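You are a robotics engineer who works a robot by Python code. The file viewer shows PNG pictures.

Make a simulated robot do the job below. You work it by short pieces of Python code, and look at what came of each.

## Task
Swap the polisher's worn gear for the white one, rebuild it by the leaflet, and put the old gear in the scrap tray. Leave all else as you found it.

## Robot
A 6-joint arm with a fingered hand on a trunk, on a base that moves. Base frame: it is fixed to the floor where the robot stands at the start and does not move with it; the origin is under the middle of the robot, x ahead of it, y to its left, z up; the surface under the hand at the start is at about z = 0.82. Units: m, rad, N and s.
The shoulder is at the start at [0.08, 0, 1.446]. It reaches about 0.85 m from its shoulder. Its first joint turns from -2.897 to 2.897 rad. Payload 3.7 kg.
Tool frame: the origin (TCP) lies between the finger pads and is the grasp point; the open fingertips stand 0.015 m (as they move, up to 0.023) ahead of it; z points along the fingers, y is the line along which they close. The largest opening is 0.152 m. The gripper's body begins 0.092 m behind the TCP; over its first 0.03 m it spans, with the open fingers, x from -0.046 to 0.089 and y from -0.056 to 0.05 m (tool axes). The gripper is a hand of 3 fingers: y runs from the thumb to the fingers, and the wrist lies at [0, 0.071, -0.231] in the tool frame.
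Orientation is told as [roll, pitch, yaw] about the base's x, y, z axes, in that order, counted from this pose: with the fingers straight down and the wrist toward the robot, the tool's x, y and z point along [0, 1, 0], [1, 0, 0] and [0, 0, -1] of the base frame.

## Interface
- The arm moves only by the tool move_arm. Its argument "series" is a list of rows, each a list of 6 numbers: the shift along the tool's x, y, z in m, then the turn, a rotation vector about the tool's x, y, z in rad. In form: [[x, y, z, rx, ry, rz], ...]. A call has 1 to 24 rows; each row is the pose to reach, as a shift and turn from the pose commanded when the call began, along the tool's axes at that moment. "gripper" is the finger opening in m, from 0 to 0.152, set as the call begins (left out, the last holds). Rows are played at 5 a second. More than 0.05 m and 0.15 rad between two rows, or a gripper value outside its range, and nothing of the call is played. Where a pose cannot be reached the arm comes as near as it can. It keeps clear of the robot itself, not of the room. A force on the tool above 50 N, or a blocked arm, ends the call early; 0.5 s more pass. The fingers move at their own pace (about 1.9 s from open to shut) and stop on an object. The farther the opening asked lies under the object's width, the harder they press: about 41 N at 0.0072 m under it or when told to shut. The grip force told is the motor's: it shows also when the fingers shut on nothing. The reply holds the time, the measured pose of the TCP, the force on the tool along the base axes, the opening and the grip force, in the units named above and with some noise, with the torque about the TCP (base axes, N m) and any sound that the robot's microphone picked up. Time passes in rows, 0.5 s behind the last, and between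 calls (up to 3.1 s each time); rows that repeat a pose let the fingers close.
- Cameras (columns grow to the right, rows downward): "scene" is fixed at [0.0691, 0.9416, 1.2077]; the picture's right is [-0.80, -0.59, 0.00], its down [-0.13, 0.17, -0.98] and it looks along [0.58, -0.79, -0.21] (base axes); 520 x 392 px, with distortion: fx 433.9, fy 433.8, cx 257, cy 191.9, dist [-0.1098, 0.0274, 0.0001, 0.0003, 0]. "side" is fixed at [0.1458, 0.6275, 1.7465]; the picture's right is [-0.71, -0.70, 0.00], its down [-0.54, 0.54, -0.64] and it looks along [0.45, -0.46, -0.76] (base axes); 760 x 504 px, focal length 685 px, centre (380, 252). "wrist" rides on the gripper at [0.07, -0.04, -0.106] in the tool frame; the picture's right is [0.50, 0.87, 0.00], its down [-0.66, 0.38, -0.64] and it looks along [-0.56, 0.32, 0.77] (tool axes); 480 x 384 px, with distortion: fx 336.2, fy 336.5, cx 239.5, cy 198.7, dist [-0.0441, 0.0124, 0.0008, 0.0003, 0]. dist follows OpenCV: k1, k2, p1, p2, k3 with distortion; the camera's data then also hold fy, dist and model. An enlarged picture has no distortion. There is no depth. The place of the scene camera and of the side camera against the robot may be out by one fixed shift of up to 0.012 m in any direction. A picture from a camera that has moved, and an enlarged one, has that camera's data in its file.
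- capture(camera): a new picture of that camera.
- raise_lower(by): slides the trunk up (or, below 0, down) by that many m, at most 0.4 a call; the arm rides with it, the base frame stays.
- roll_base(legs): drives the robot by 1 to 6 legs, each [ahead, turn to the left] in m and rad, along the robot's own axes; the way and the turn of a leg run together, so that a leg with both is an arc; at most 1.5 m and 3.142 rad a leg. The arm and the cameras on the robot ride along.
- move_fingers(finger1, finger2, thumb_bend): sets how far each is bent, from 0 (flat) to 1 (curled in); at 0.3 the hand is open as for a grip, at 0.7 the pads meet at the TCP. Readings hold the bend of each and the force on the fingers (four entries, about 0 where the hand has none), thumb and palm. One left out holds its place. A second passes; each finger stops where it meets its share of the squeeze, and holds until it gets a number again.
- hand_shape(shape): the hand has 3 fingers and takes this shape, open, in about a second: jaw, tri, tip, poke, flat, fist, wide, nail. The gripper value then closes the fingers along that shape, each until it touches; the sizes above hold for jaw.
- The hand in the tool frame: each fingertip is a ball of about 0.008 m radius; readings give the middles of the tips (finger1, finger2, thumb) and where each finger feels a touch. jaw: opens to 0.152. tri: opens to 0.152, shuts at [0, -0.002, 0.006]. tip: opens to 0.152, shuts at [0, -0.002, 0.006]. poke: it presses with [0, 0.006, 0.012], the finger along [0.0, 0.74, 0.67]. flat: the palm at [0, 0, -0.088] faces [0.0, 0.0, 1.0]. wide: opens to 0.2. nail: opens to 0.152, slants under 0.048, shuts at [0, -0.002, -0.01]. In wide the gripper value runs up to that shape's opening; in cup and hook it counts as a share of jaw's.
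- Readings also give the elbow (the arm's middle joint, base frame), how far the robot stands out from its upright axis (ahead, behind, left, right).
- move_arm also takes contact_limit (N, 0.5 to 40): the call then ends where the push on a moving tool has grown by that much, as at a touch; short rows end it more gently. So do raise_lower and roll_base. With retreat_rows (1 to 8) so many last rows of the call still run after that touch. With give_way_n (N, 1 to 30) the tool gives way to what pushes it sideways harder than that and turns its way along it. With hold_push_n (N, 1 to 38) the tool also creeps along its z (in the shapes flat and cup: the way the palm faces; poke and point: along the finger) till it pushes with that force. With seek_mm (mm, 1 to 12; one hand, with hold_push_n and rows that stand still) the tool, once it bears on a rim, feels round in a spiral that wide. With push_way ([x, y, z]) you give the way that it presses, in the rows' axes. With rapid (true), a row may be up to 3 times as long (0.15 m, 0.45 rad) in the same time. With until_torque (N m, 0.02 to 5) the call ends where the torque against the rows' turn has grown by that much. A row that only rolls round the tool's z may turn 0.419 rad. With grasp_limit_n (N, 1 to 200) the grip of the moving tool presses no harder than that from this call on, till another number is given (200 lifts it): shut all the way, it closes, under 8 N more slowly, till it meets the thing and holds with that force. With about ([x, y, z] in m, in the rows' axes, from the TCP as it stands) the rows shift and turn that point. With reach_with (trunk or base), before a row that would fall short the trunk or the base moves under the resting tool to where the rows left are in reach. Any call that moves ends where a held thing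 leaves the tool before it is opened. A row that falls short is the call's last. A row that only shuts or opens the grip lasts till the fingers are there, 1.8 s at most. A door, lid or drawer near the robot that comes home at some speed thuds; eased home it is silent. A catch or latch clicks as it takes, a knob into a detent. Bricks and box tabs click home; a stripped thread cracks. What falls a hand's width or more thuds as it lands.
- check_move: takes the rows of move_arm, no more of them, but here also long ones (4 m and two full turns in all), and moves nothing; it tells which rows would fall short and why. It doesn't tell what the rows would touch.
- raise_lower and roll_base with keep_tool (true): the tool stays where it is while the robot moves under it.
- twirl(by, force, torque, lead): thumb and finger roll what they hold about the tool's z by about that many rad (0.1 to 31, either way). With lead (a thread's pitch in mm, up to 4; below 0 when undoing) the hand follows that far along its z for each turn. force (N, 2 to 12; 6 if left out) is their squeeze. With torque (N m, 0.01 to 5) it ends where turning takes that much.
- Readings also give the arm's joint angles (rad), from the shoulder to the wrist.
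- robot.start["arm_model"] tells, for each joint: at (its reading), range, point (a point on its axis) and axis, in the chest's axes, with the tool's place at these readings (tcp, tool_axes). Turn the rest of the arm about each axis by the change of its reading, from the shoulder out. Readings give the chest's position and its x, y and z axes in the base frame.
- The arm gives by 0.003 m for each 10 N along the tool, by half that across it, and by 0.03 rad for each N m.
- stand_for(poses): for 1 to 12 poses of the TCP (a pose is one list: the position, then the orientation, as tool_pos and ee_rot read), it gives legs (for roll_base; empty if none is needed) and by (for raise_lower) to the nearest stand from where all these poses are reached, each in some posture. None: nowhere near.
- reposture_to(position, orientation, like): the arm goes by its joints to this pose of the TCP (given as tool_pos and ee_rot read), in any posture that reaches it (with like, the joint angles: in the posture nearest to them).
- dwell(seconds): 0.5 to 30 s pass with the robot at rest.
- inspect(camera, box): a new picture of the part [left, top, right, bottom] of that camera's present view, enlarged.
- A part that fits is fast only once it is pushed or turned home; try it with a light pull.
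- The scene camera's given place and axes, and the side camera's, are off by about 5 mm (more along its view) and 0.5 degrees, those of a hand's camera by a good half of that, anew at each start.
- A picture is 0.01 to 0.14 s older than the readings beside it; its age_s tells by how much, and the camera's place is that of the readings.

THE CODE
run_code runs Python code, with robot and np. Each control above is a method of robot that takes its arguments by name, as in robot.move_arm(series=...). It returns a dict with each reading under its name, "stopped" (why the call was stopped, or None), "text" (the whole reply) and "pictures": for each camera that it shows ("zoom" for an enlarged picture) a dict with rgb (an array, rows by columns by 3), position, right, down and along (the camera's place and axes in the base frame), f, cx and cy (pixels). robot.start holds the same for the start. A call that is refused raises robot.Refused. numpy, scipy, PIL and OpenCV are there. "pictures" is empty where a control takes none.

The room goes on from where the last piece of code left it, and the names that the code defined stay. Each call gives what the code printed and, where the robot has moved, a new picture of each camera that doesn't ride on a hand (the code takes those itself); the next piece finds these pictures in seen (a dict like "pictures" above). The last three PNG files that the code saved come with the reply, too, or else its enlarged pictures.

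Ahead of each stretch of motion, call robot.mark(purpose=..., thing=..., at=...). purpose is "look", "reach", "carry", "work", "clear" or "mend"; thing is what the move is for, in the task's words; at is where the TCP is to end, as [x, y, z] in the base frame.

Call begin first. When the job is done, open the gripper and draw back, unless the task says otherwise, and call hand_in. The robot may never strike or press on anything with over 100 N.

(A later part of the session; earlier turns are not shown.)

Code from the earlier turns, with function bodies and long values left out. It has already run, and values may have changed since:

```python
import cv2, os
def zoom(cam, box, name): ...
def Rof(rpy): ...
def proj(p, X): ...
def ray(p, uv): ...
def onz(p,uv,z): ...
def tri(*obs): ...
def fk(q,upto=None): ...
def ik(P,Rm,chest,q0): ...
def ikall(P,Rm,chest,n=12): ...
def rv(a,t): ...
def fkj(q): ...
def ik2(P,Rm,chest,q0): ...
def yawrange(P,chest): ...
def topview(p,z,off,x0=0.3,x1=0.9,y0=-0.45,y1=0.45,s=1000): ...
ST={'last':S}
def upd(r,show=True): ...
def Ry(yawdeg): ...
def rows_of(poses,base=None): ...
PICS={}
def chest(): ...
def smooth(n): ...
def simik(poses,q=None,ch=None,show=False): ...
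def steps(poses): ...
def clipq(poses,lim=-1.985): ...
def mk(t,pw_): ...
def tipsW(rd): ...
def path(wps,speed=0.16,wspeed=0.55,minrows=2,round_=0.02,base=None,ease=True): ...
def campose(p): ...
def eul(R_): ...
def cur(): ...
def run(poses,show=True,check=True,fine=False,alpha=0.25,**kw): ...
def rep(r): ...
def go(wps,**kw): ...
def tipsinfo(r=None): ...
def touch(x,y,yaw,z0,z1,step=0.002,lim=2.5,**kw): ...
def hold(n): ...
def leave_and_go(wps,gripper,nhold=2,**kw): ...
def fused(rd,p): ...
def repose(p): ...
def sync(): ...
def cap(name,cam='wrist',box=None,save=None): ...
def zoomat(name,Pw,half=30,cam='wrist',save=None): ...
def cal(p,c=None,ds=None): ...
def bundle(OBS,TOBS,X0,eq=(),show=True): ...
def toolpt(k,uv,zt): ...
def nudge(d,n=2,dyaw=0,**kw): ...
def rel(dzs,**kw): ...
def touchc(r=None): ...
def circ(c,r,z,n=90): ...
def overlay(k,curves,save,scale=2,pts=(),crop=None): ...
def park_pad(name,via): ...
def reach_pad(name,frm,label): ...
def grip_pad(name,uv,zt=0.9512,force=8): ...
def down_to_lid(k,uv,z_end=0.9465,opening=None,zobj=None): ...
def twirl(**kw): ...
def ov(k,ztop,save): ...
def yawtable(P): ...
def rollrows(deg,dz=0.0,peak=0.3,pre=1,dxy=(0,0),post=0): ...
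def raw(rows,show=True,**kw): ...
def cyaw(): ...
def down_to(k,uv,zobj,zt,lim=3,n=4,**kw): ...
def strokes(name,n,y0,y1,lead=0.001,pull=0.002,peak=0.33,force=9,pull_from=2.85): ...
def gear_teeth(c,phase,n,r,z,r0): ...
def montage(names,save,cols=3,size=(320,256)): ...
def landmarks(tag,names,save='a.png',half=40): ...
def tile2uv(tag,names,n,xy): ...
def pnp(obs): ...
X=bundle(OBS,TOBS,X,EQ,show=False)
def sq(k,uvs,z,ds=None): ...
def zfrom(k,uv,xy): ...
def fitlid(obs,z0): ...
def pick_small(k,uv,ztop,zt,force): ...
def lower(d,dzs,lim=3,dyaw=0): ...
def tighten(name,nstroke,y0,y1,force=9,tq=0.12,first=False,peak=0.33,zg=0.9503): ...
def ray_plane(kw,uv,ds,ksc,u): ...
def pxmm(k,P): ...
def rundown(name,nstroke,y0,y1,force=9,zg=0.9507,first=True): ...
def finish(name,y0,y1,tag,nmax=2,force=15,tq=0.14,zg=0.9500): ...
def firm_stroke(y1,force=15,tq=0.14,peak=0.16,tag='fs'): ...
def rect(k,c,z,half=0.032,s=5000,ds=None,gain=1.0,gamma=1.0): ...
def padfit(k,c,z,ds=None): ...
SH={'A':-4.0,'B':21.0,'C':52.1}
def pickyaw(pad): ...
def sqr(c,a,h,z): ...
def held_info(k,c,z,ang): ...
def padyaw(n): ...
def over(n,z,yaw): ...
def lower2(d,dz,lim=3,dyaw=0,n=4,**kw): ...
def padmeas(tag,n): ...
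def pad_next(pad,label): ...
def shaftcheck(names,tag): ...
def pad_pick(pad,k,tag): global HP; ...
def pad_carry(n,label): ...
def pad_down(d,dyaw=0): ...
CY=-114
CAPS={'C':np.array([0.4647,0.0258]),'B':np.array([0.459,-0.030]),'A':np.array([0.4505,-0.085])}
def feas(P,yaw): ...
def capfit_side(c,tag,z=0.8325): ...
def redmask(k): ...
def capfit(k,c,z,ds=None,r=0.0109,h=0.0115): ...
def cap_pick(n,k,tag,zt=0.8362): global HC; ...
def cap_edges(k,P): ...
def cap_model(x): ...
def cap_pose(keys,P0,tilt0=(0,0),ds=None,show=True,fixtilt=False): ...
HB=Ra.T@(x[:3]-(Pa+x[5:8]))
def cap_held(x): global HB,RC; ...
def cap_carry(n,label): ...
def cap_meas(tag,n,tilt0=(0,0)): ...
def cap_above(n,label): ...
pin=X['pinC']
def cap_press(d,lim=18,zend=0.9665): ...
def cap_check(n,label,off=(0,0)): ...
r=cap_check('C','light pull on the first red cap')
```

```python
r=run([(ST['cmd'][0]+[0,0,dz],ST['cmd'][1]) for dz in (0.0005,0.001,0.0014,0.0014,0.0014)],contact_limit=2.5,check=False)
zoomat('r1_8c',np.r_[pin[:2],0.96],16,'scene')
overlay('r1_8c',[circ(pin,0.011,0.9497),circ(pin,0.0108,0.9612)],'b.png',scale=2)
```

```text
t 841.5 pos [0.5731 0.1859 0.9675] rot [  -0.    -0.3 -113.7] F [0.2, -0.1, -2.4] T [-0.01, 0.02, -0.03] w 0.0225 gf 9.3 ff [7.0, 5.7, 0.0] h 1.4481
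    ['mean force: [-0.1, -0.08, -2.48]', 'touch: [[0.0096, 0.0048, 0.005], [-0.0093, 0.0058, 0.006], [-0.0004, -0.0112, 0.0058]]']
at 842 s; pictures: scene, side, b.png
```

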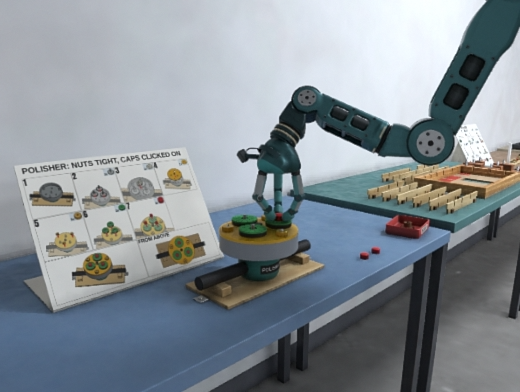

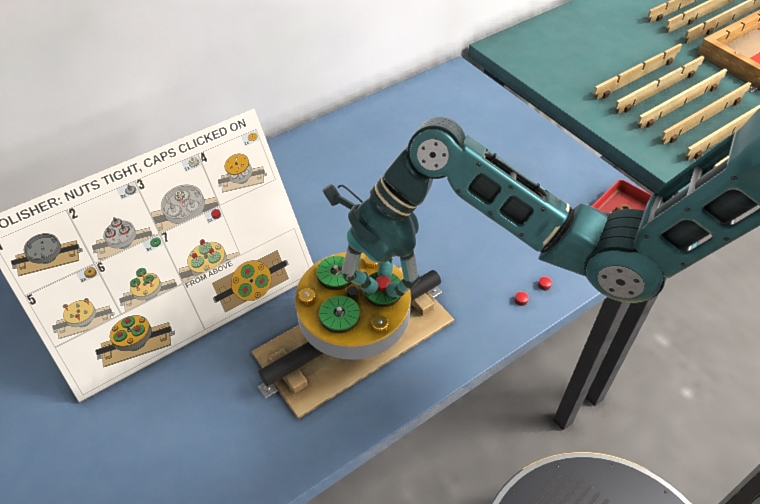

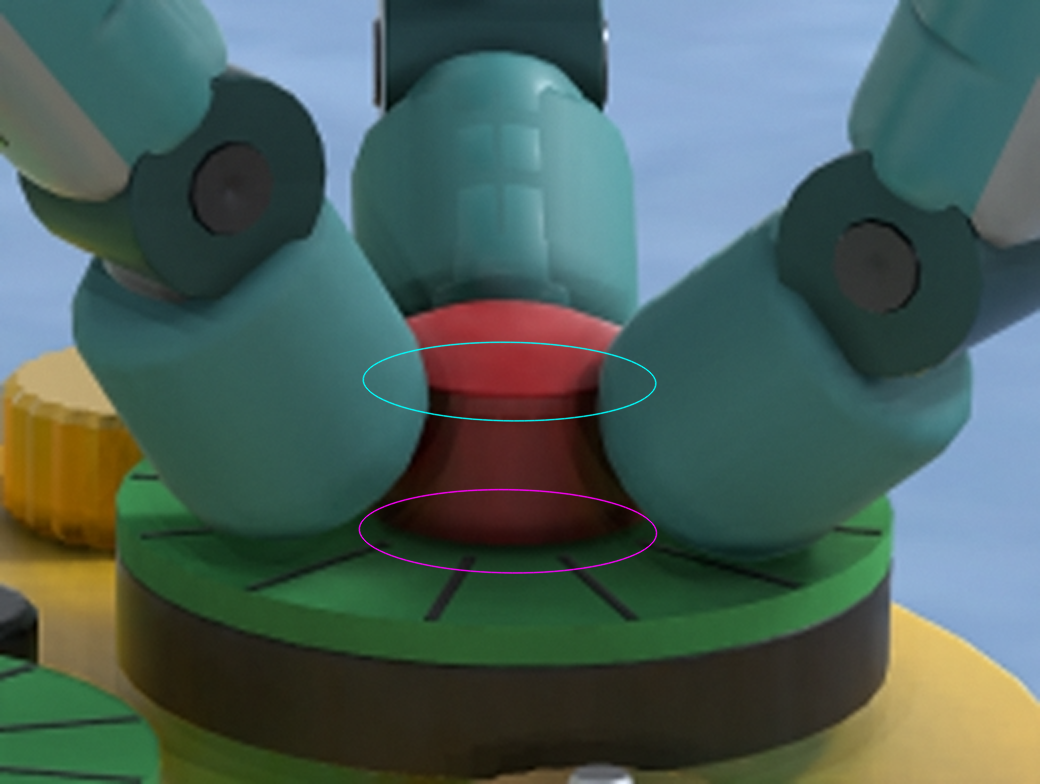

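```python
CAPS['B']=np.array([0.4587,-0.0302]); CAPS['A']=np.array([0.4503,-0.0846])
def cap_next(n,label):
    Pc,Rc=ST['cmd']; c=CAPS[n]
    robot.mark(purpose='reach',thing=label,at=list(np.r_[c,0.835]))
    P1=Pc-[0,0,0.001]
    ps=[(P1,Rc),(P1,Rc)]+path([(np.r_[Pc[:2],0.994],CY),((0.515,0.085,0.988),CY),(np.r_[c,0.90],CY),(np.r_[c-[0.001,0],0.856],CY)],base=(P1,Rc),round_=[0.014,0.05,0.03],speed=0.16)
    return run(ps,gripper=0.032)
r=cap_next('B','second red cap')
cap('r2_1z','wrist',[180,90,300,186],'a.png'); print(capfit('r2_1z',CAPS['B'],0.8325))
pin=X['pinC']
zoomat('r1_9c',np.r_[pin[:2],0.96],16,'scene')
overlay('r1_9c',[circ(pin,0.011,0.9497),circ(pin,0.0108,0.9612)],'b.png',scale=2)
```

```text
t 845.5 pos [ 0.4555 -0.0301  0.8568] rot [  -0.2   -0.1 -114.1] F [0.0, 0.4, 0.0] T [-0.01, 0.01, -0.02] w 0.0329 gf 0.2 ff [0.0, 0.0, 0.0] h 1.4481
(array([ 0.4565, -0.0299]), 1.0)
at 846 s; pictures: scene, side, a.png, b.png
```

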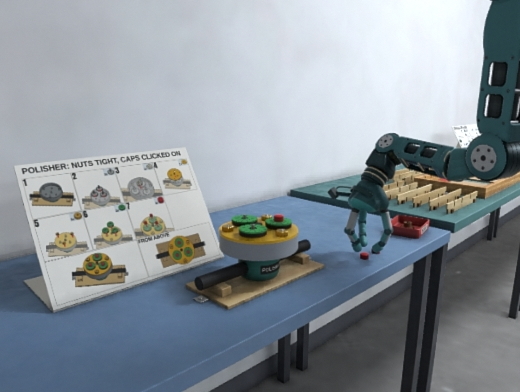

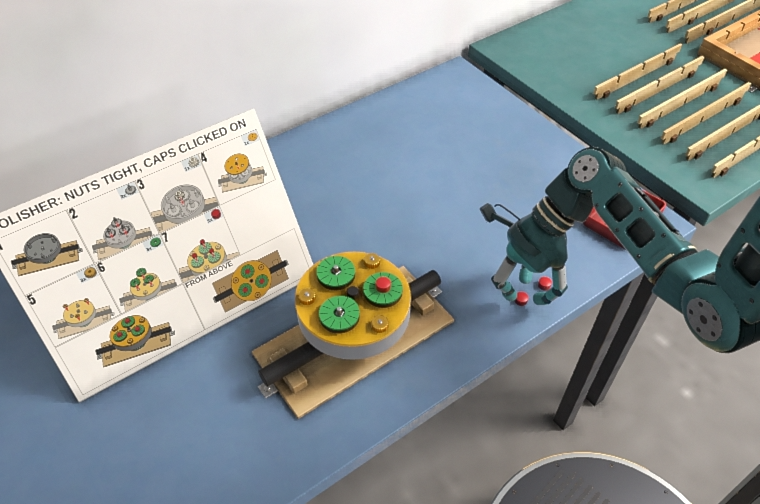

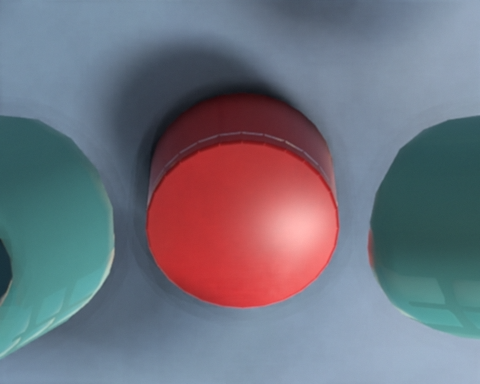

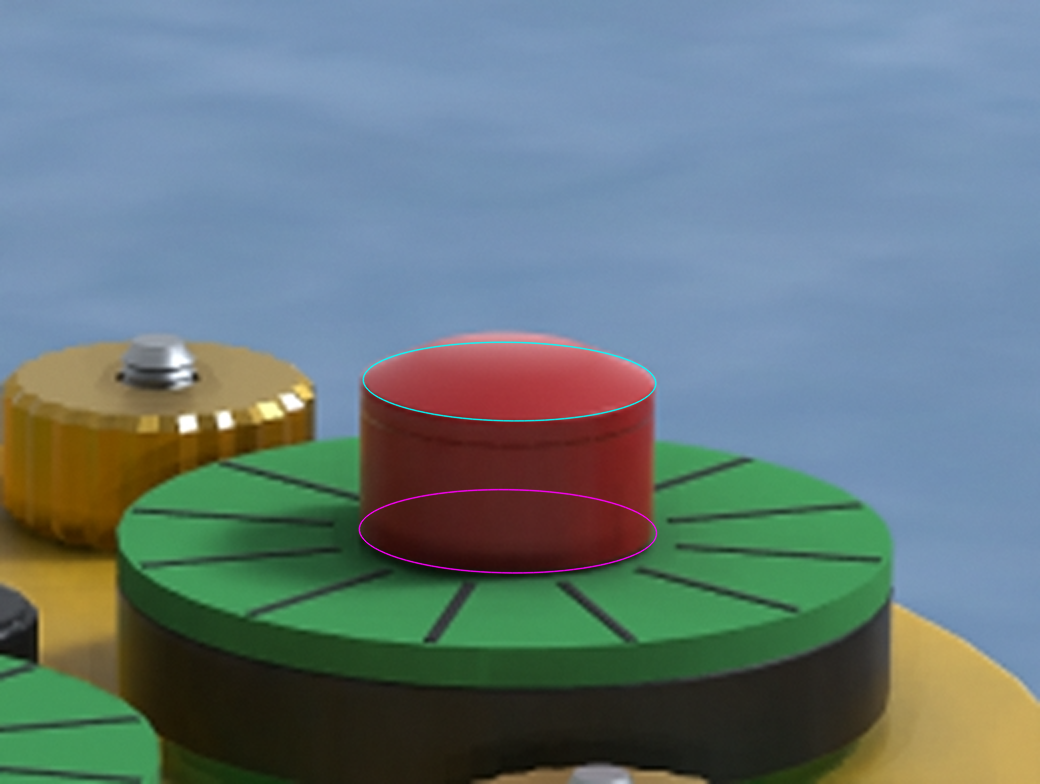

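```python
def cap_pick(n,k,tag,zt=0.8362,force=13):
    c,q=capfit(k,CAPS[n],0.8325); Pa,Ra=cur(); print('cap',c,q,'d',c-Pa[:2]); assert q>0.6 and np.linalg.norm(c-Pa[:2])<0.005
    dz=Pa[2]-zt; Rn=Ry(CY); c=c-(Rn@np.array([0,0.0008,0]))[:2]
    r=run([(np.r_[c,Pa[2]-dz*s],Rn) for s in (0.15,0.45,0.75,0.93,1.0)],fine=True,contact_limit=3)
    if r['stopped']: return None
    r=run(hold(3),gripper=0.008,grasp_limit_n=force,check=False)
    P=np.r_[CAPS[n],0.8225]
    cap(tag+'z','wrist',[180,120,300,216],'a.png'); zoomat(tag+'s',P+[0,0,0.006],22,'side'); zoomat(tag+'c',P+[0,0,0.006],16,'scene','b.png')
    x=cap_pose([tag+'z',tag+'s',tag+'c'],P); cap_held(x); print('HB',HB)
    return x
x=cap_pick('B','r2_1z','r2_2')
```

```text
cap [ 0.4565 -0.0299] 1.0 d [0.0009 0.0002]
t 848.0 pos [ 0.4583 -0.0292  0.8362] rot [   0.     0.3 -114. ] F [0.0, 0.0, 1.0] T [-0.03, 0.02, 0.02] w 0.033 gf 0.1 ff [0.1, 0.7, 0.1] h 1.4469
    ['touch: [-, [-0.0184, 0.0133, 0.0159], -]', "stopped in row 5: the force on the tool changed by as much as was asked; the commanded pose now lies on the row's line, as far along as the tool got"]
at 848 s; pictures: scene, side
```

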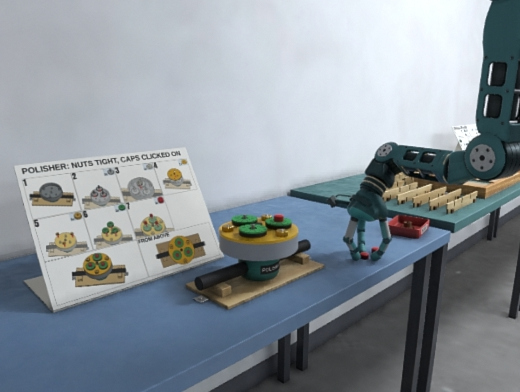

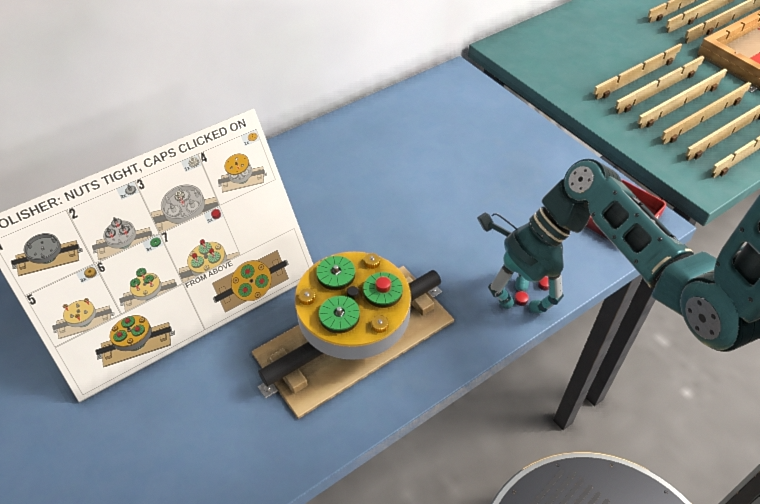

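```python
def cap_close(n,tag,up=0.0,force=13):
    Pc,Rc=ST['cmd']
    r=run([(Pc+[0,0,up],Rc)]*3,gripper=0.008,grasp_limit_n=force,check=False)
    P=np.r_[CAPS[n],0.8225]
    cap(tag+'z','wrist',[180,120,300,216],'a.png'); zoomat(tag+'s',P+[0,0,0.006],22,'side'); zoomat(tag+'c',P+[0,0,0.006],16,'scene','b.png')
    x=cap_pose([tag+'z',tag+'s',tag+'c'],P); cap_held(x); print('HB',HB)
    return x
x=cap_close('B','r2_2',0.0009)
```

```text
t 849.4 pos [ 0.4577 -0.0285  0.8366] rot [   0.     0.3 -114. ] F [0.7, 0.2, 1.2] T [0.0, 0.03, 0.01] w 0.022 gf 12.8 ff [9.9, 10.2, 0.0] h 1.447
    ['mean force: [-0.12, 0.23, 0.36]', 'touch: [[0.009, 0.0053, 0.0046], [-0.0084, 0.0054, 0.0041], [-0.0001, -0.0121, 0.0051]]']
bottom [ 0.458  -0.0289  0.8247] tilt [-5.5  1.8] ds [ 0.53 -0.05 -0.1 ]
HB [-0.0001  0.0005  0.0118]
at 849 s; pictures: scene, side, a.png, b.png, c.png
```

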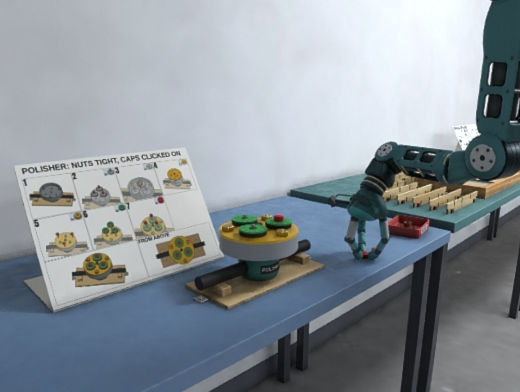

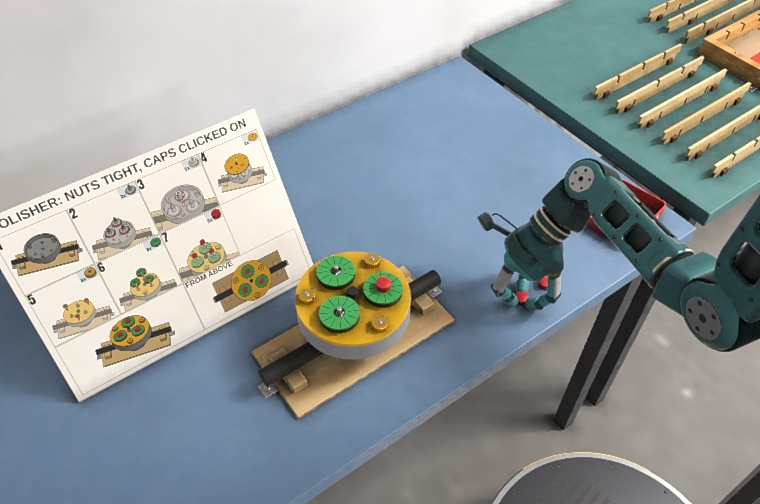

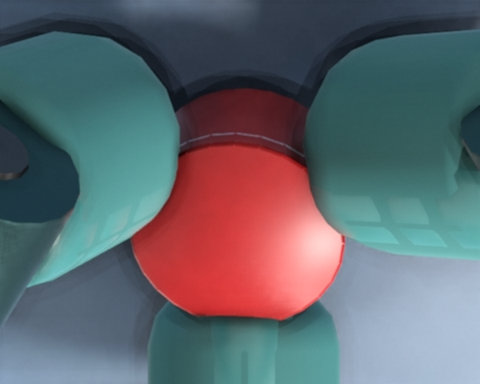

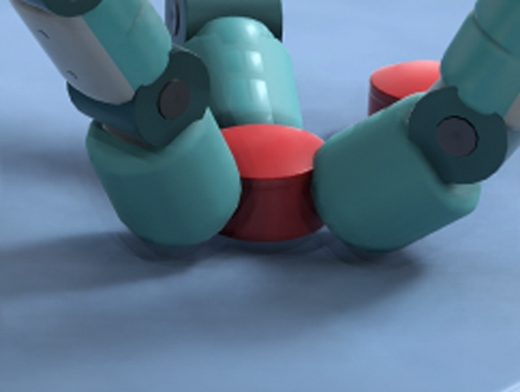

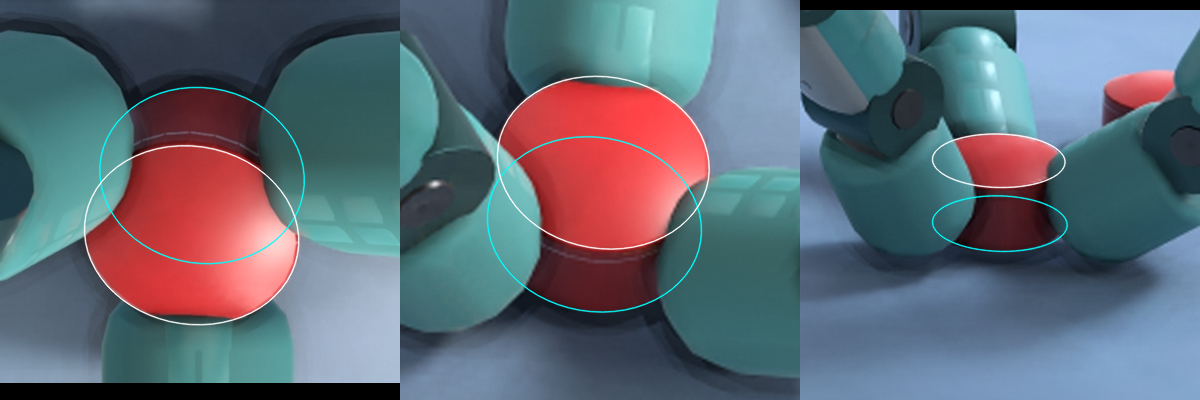

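```python
def cap_carry(n,label):
    pin=X['pin'+n]; T=lambda z: np.r_[pin[:2],z]-RC@HB
    robot.mark(purpose='carry',thing=label,at=list(T(0.9525)))
    Pa,Ra=cur()
    return go([(Pa+[0,0,0.06],CY),((0.512,0.08,0.992),RC),(T(0.984),RC),(T(0.9632),RC)],round_=[0.04,0.05,0.016],speed=0.16)
r=cap_carry('B','second red cap onto its pin')
x=cap_meas('r2_3','B')
```

```text
t 853.4 pos [0.5861 0.2603 0.9731] rot [  -0.3    6.  -114.1] F [-0.2, -0.1, -0.6] T [-0.01, -0.01, 0.0] w 0.0216 gf 13.0 ff [9.5, 9.4, 0.0] h 1.447
    ['touch: [[0.0088, 0.005, 0.0038], [-0.0084, 0.0042, 0.004], [0.0001, -0.0119, 0.0052]]']
bottom [0.5831 0.2643 0.9625] tilt [-3.1 -7.4] ds [-10.03   4.5   -6.35]
bottom - pin top (mm) [-2.98  3.88  4.11]  by readings [0.18 0.6  2.9 ]
at 853 s; pictures: scene, side, c.png, b.png, a.png
```

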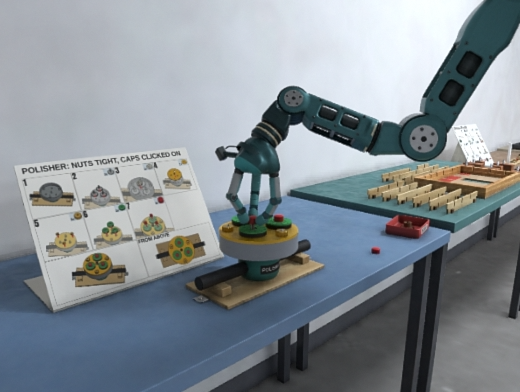

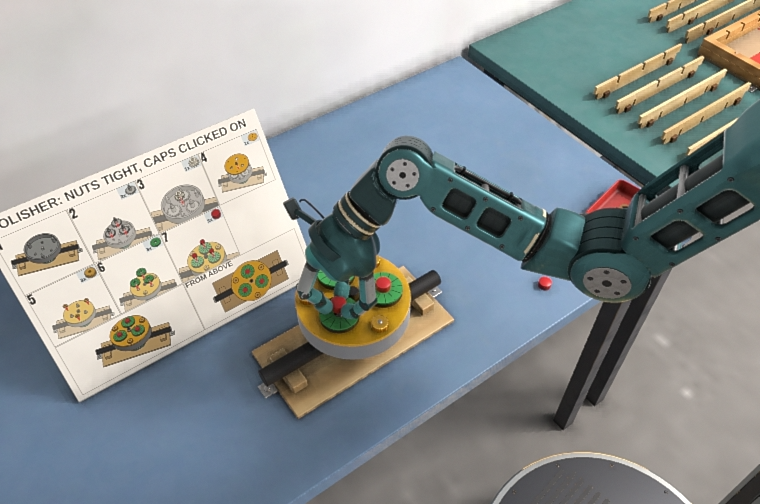

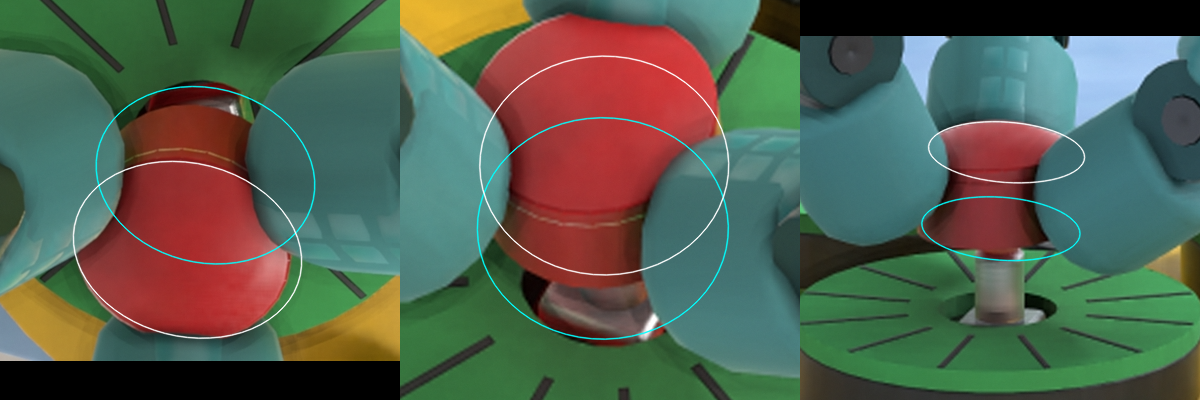

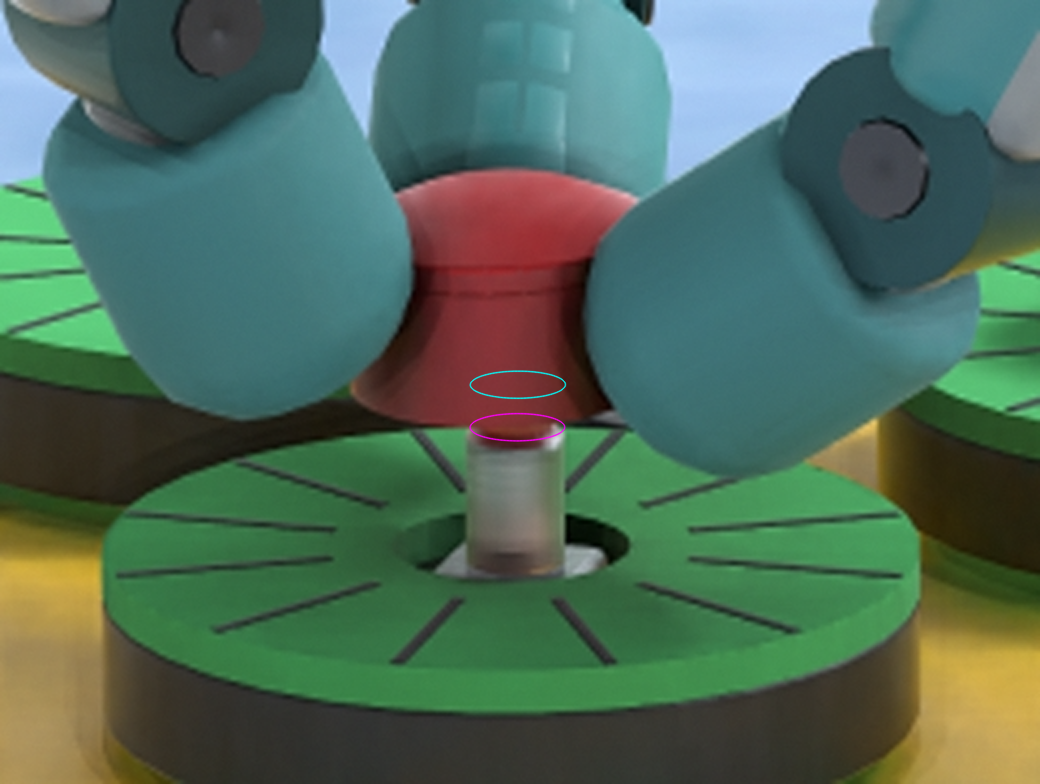

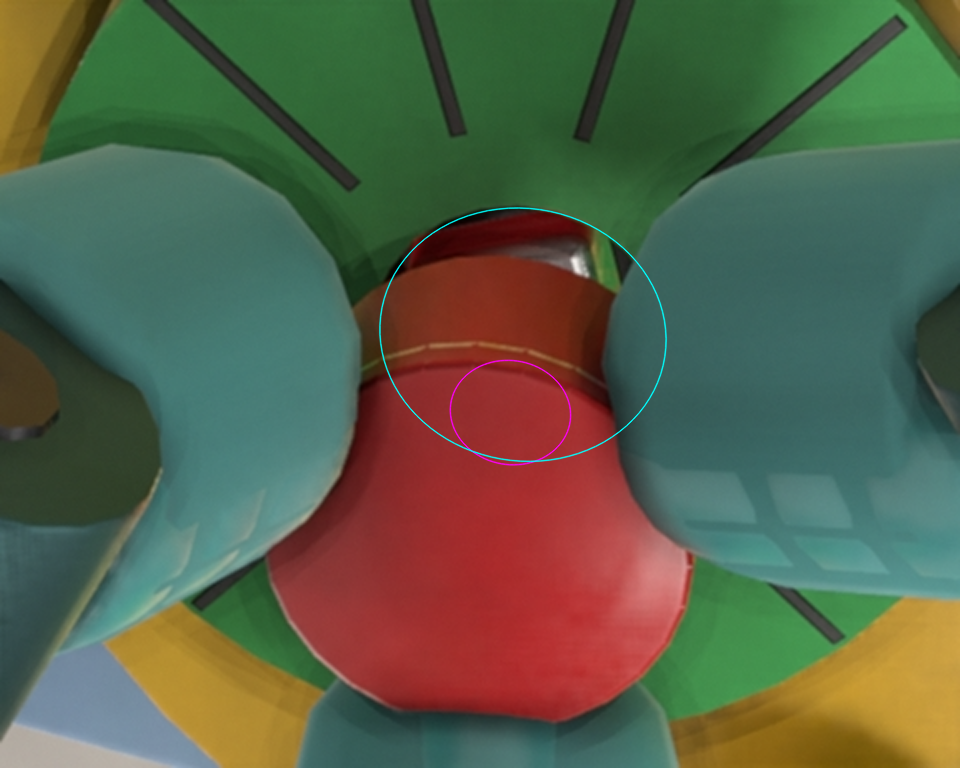

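```python
_cap_edges0=cap_edges
def cap_edges(k,P):
    uv,conv,rim=_cap_edges0(k,P)
    p=cal(PICS[k]); b,s,t=cap_model(np.r_[np.array(P)-[0,0,0.007],0,0]); sc=np.linalg.norm(P-p['position'])/p['f']*1000
    hull=cv2.convexHull(proj(p,np.vstack([b,s,t])).astype(np.float32)); top=proj(p,t).astype(np.float32)
    d=np.array([cv2.pointPolygonTest(hull,(a,c),True) for a,c in uv])*sc; keep=(d>-1.2)
    uv=uv[keep]; d=d[keep]; h2=cv2.convexHull(uv.astype(np.float32))
    conv=np.array([abs(cv2.pointPolygonTest(h2,(float(a),float(c)),True))<1.0 for a,c in uv])&(d<1.2)
    rim=rim[np.array([abs(cv2.pointPolygonTest(top,(a,c),True))*sc<1.0 for a,c in rim],bool)] if len(rim) else rim
    return uv,conv,rim
Pa,Ra=cur(); P=Pa+Ra@HB; pin=X['pinB']
x=cap_pose(['r2_3z','r2_3s','r2_3c'],P); print(((x[:3]-pin)*1000).round(2))
overlay('r2_3s',[circ(pin,0.0033,0.958),circ(pin,0.0082,0.9497),sqr(pin,SH['B'],0.005,0.9485),*cap_model(x)[::2]],'b.png',scale=1)
```

```text
bottom [0.587  0.2605 0.9615] tilt [-3.6 -0. ] ds [ 0.4   0.17 -0.01]
[0.87 0.07 3.06]
at 853 s; pictures: c.png, b.png
```

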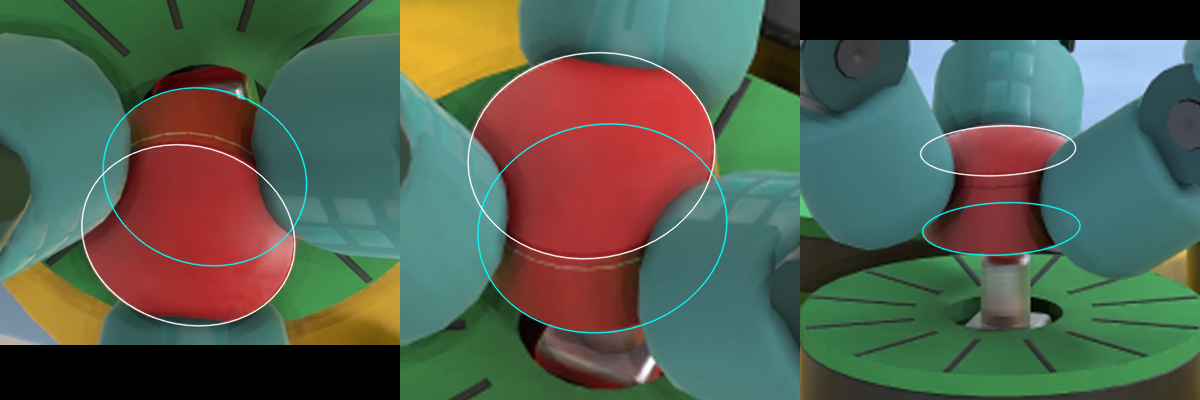

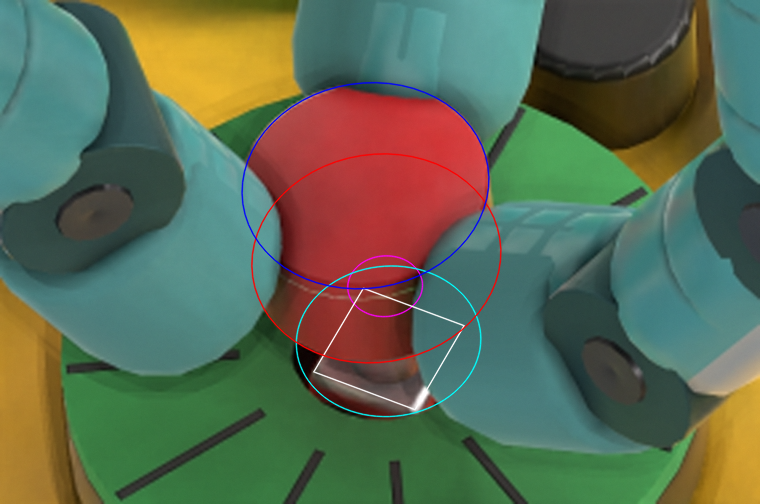

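```python
r=lower([-0.001,0.0003],[0.0004,0.0016,0.003,0.0044,0.0058,0.007,0.008],lim=3)
x=cap_meas('r2_4','B')
```

```text
t 855.3 pos [0.5846 0.2608 0.9658] rot [  -0.2    6.  -114.1] F [0.1, -0.6, 0.6] T [0.01, 0.0, 0.02] w 0.0217 gf 13.2 ff [10.6, 9.7, 0.0] h 1.447
    ['touch: [[0.0094, 0.0052, 0.0035], [-0.0082, 0.0048, 0.0044], [-0.0001, -0.0109, 0.005]]']
bottom [0.5855 0.2607 0.9534] tilt [-2.6  0.1] ds [ 0.87 -0.14 -0.42]
bottom - pin top (mm) [-0.58  0.23 -5.  ]  by readings [-1.26  1.09 -4.43]
at 855 s; pictures: scene, side, c.png, b.png, a.png
```

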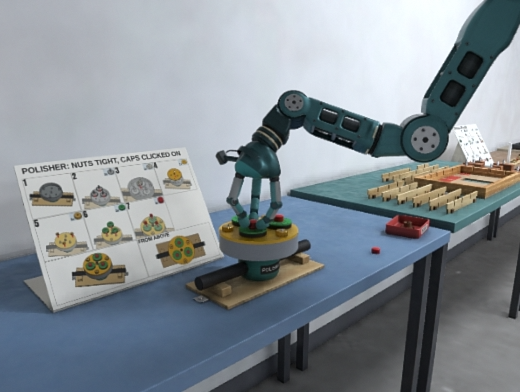

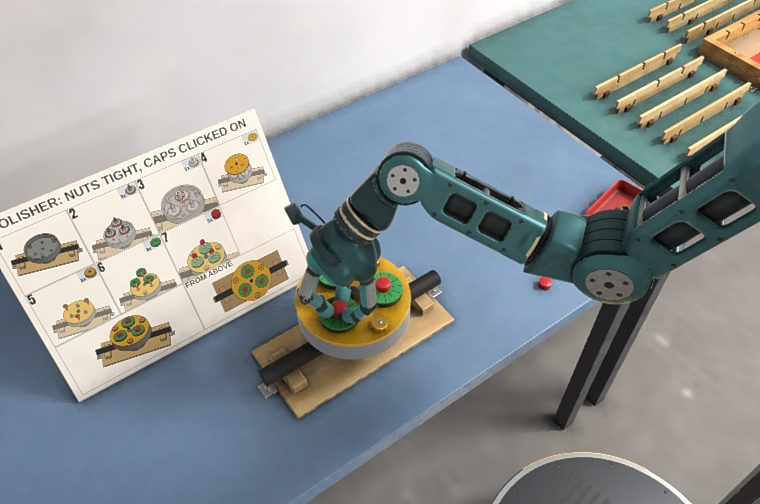

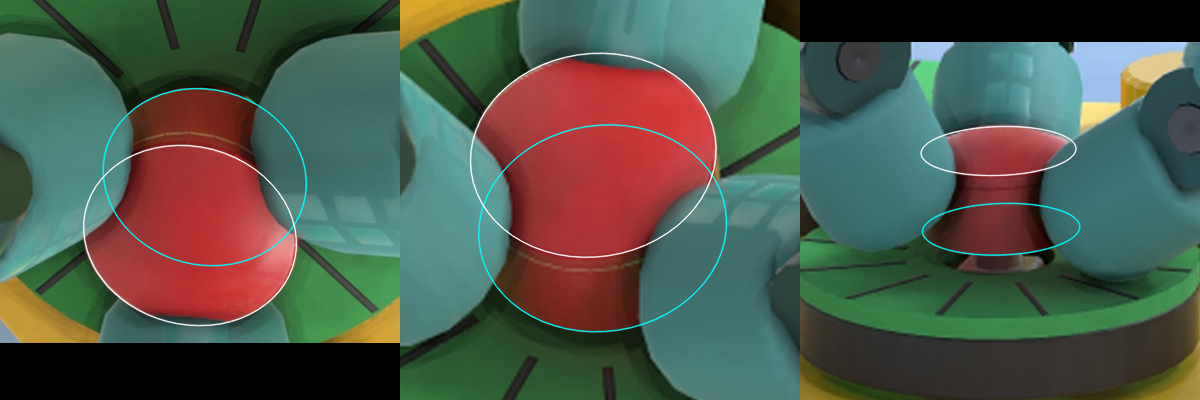

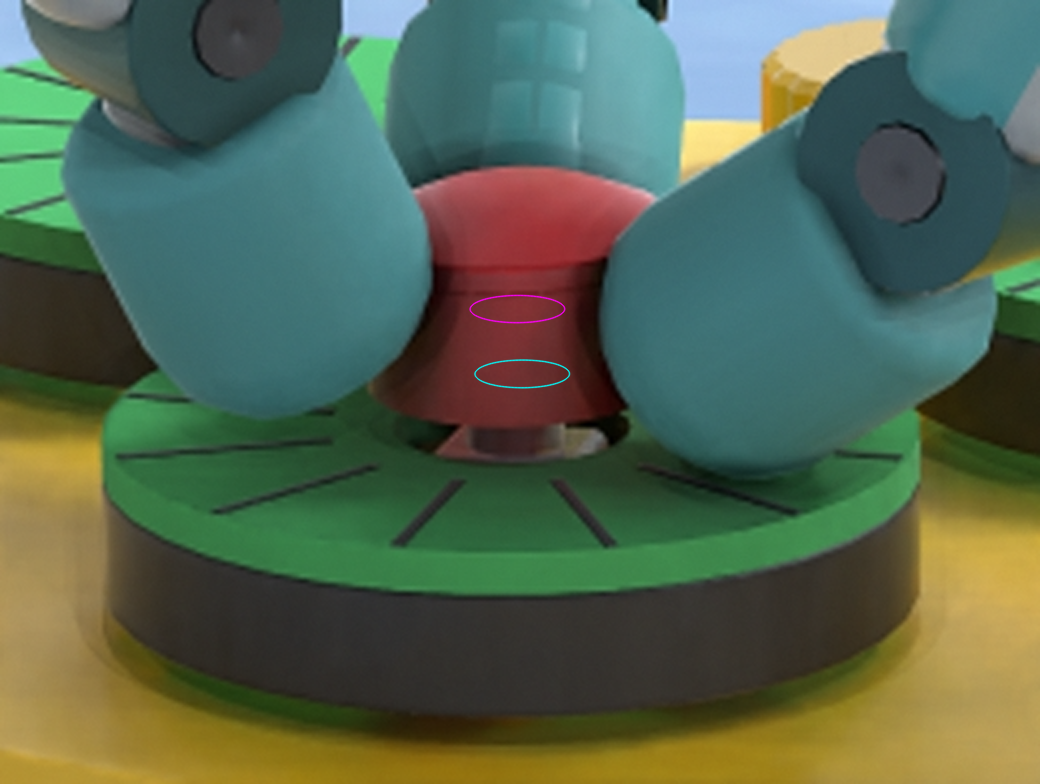

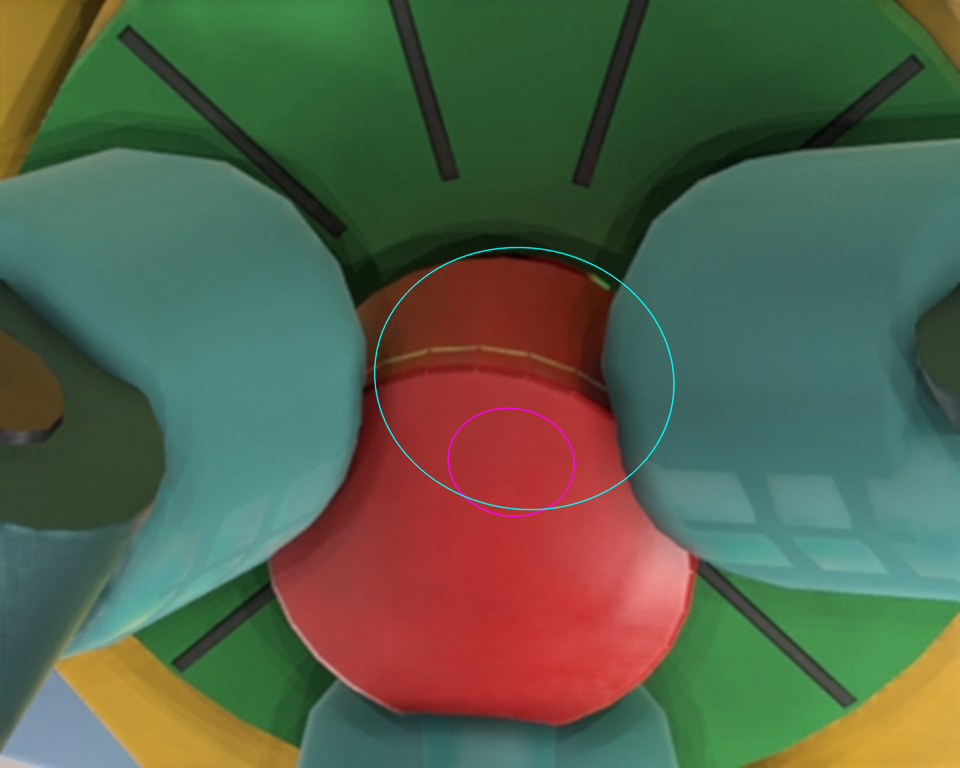

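```python
def cap_home(n,tag,label):
    pin=X['pin'+n]
    r=cap_above(n,label)
    zoomat(tag+'c',np.r_[pin[:2],0.96],16,'scene'); cap(tag+'z','wrist',[180,90,300,186]); zoomat(tag+'s',np.r_[pin[:2],0.958],22,'side')
    x=cap_pose([tag+'z',tag+'s',tag+'c'],np.r_[pin[:2],0.951])
    Pa,_=cur(); w,q=capfit(tag+'z',pin,x[2]+0.0115); d=w-Pa[:2]; print('cap-hand',d,q)
    if not(x[2]<0.9535 and np.linalg.norm(x[3:5])<0.08 and np.linalg.norm(d)<0.004): return None
    r=cap_press(d+[-0.0003,0])
    zoomat(tag+'c2',np.r_[pin[:2],0.96],16,'scene')
    overlay(tag+'c2',[circ(pin,0.011,0.9497),circ(pin,0.0108,0.9612)],'b.png',scale=2)
    return r
r=cap_home('B','r2_5','press the second red cap until it clicks')
```

```text
t 857.3 pos [0.5861 0.2612 0.9819] rot [  -0.     0.1 -114.1] F [0.9, -0.2, -0.3] T [-0.01, 0.01, -0.03] w 0.0291 gf 0.0 ff [0.1, 0.1, 0.1] h 1.447
bottom [0.5858 0.2613 0.951 ] tilt [1.3 0.1] ds [1.4  0.07 1.02]
cap-hand [-0.0007 -0.    ] 0.97
t 860.2 pos [0.5839 0.261  0.9771] rot [  -0.4   -0.3 -114.1] F [-2.0, -1.1, 3.8] T [-0.01, 0.06, 0.02] w 0.0 gf 29.8 ff [0.1, 0.1, 0.0] h 1.4461
    ['heard: snap', "stopped in row 10: the force on the tool changed by as much as was asked; the commanded pose now lies on the row's line, as far along as the tool got"]
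at 860 s; pictures: scene, side, c.png, b.png
```

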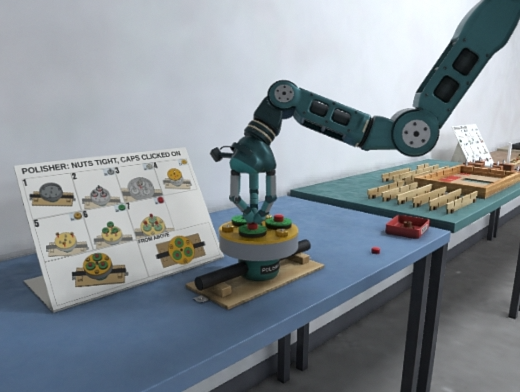

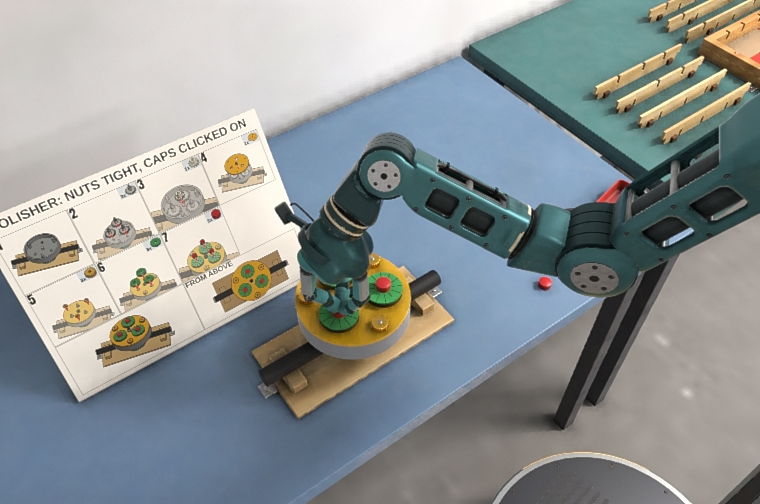

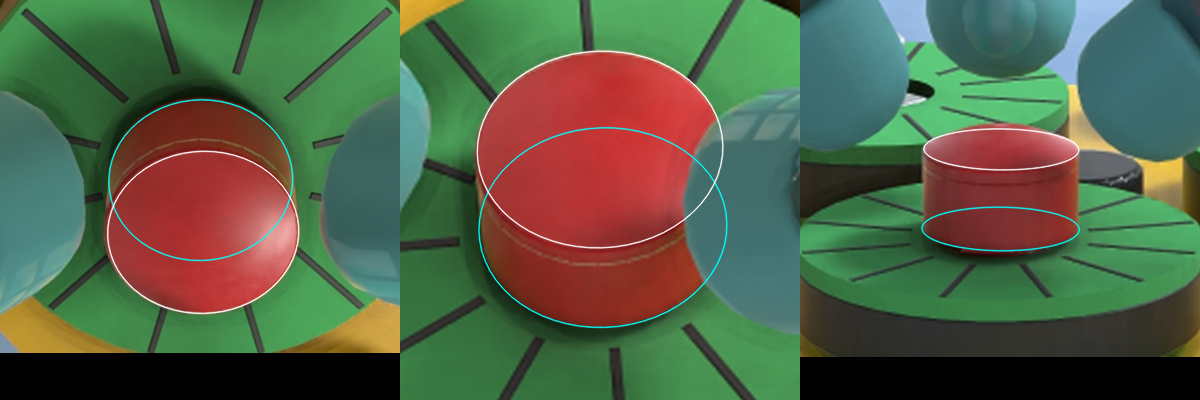

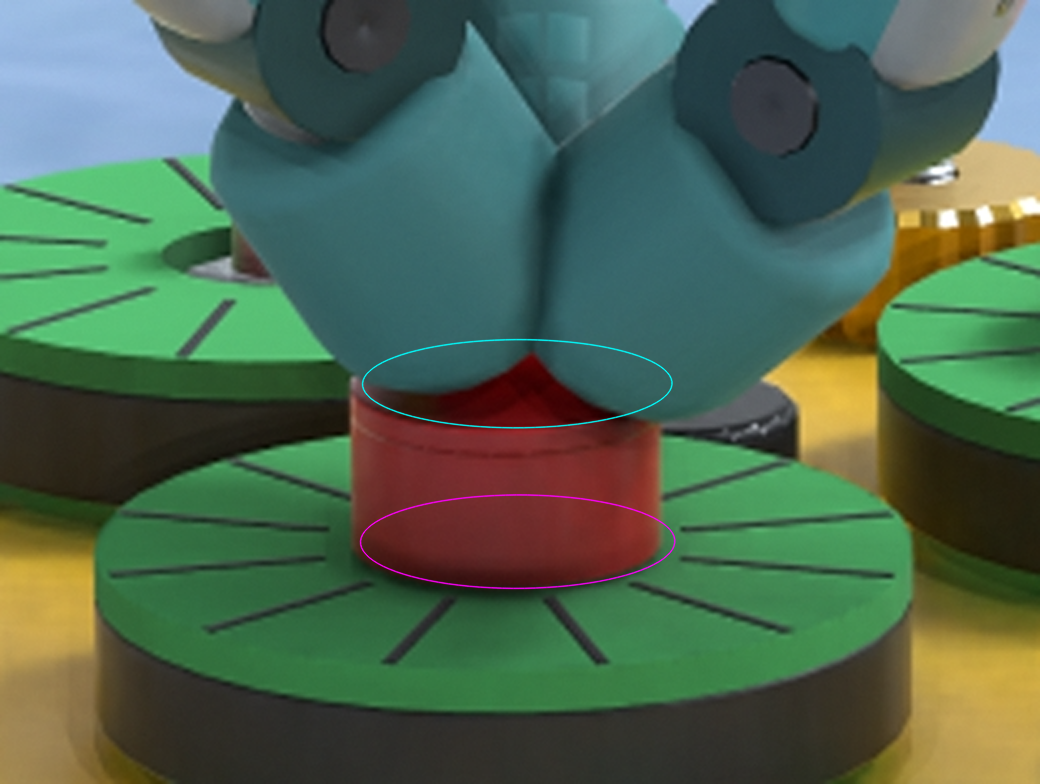

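```python
def cap_check(n,label,tag,off=(0,0)):
    pin=X['pin'+n]; Pa,Ra=cur(); R0=Ry(CY); xy=pin[:2]+np.array(off)-(R0@np.array([0,0.0005,0]))[:2]
    robot.mark(purpose='work',thing=label,at=list(np.r_[xy,0.967]))
    zs=[Pa[2]+0.001,Pa[2]+0.001,Pa[2]-0.001,0.9715,0.968,0.9662,0.9654]
    r=run([(np.r_[xy,z],R0) for z in zs],fine=True,gripper=0.032,grasp_limit_n=9)
    assert not r['stopped'] and np.linalg.norm(r['contact_force'])<3
    r=run(hold(3),gripper=0.008,grasp_limit_n=9,check=False)
    r=run([(ST['cmd'][0]+[0,0,dz],ST['cmd'][1]) for dz in (0.0008,0.0016,0.0022,0.0027,0.0031,0.0031,0.0031)],contact_limit=3,check=False)
    zoomat(tag,np.r_[pin[:2],0.96],16,'scene')
    overlay(tag,[circ(pin,0.011,0.9497),circ(pin,0.0108,0.9612)],'b.png',scale=2)
    return r
r=cap_check('B','light pull on the second red cap','r2_7c',off=(0,0.0005))
```

```text
t 861.7 pos [0.5885 0.2619 0.9643] rot [   0.3   -0.  -114.1] F [-0.2, -0.2, 0.5] T [-0.04, 0.0, 0.01] w 0.031 gf 0.1 ff [0.4, 1.2, 0.0] h 1.4475
    ['touch: [[0.0209, 0.0101, 0.0161], [-0.0205, 0.0103, 0.0165], [-0.0012, -0.0258, 0.0154]]']
t 862.8 pos [0.5874 0.2618 0.9635] rot [   0.3   -0.1 -114.1] F [-1.4, 0.1, -0.4] T [0.02, 0.02, 0.01] w 0.021 gf 6.8 ff [4.1, 6.9, 0.1] h 1.4474
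    ['mean force: [-0.82, -0.14, 1.56]', 'touch: [[0.0083, 0.0049, 0.0057], [-0.0113, 0.0061, 0.0071], [0.0001, -0.0102, 0.0043]]']
t 864.7 pos [0.5874 0.2614 0.965 ] rot [   0.3   -0.1 -114.1] F [0.2, 0.1, -2.6] T [-0.02, 0.02, 0.02] w 0.021 gf 9.2 ff [6.1, 7.8, 0.0] h 1.4465
    ['mean force: [-0.22, 0.44, -2.47]', 'touch: [[0.0095, 0.0055, 0.0056], [-0.0102, 0.006, 0.0052], [-0.0004, -0.0107, 0.0054]]']
at 865 s; pictures: scene, side, b.png
```

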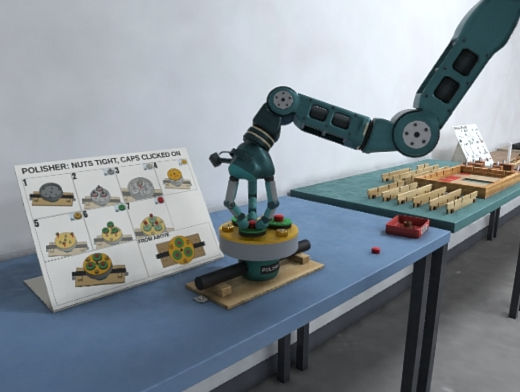

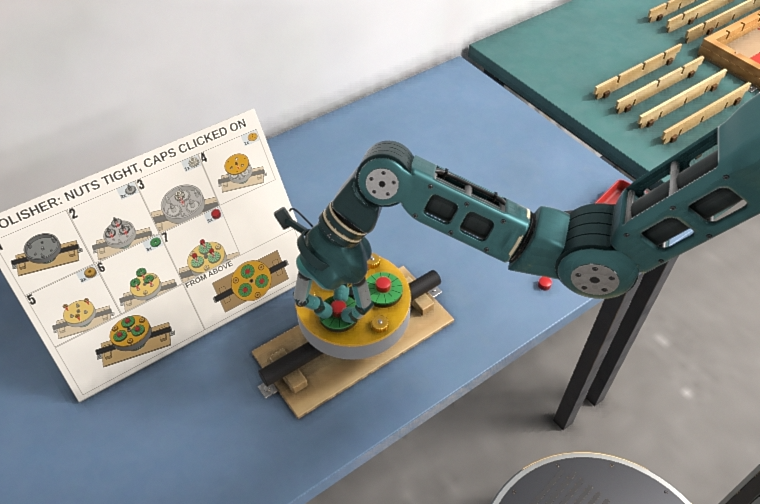

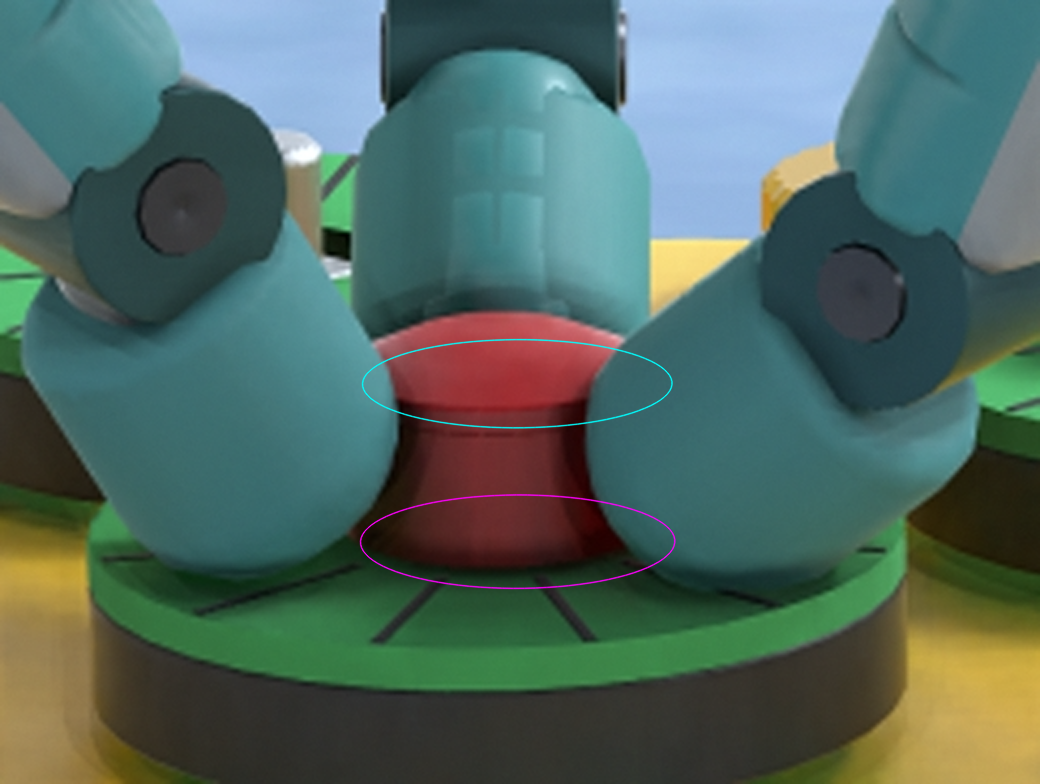

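```python
r=cap_next('A','third red cap')
cap('r3_1z','wrist',[180,90,300,186],'a.png'); print(capfit('r3_1z',CAPS['A'],0.8325))
pin=X['pinB']
zoomat('r2_9c',np.r_[pin[:2],0.96],16,'scene')
overlay('r2_9c',[circ(pin,0.011,0.9497),circ(pin,0.0108,0.9612)],'b.png',scale=2)
P=X['pinA'].copy(); P[2]=0.948
zoomat('pinA_s',P,22,'side'); overlay('pinA_s',[circ(P,0.0033,0.958),circ(P,0.0082,0.9497)],'c.png',scale=1)
```

```text
t 870.0 pos [ 0.4512 -0.0852  0.8541] rot [   0.2    0.1 -114. ] F [0.1, 0.6, -0.6] T [-0.01, 0.01, -0.03] w 0.0309 gf 0.1 ff [0.0, 0.0, 0.0] h 1.4465
(array([ 0.4495, -0.0847]), 1.0)
at 870 s; pictures: scene, side, a.png, b.png, c.png
```

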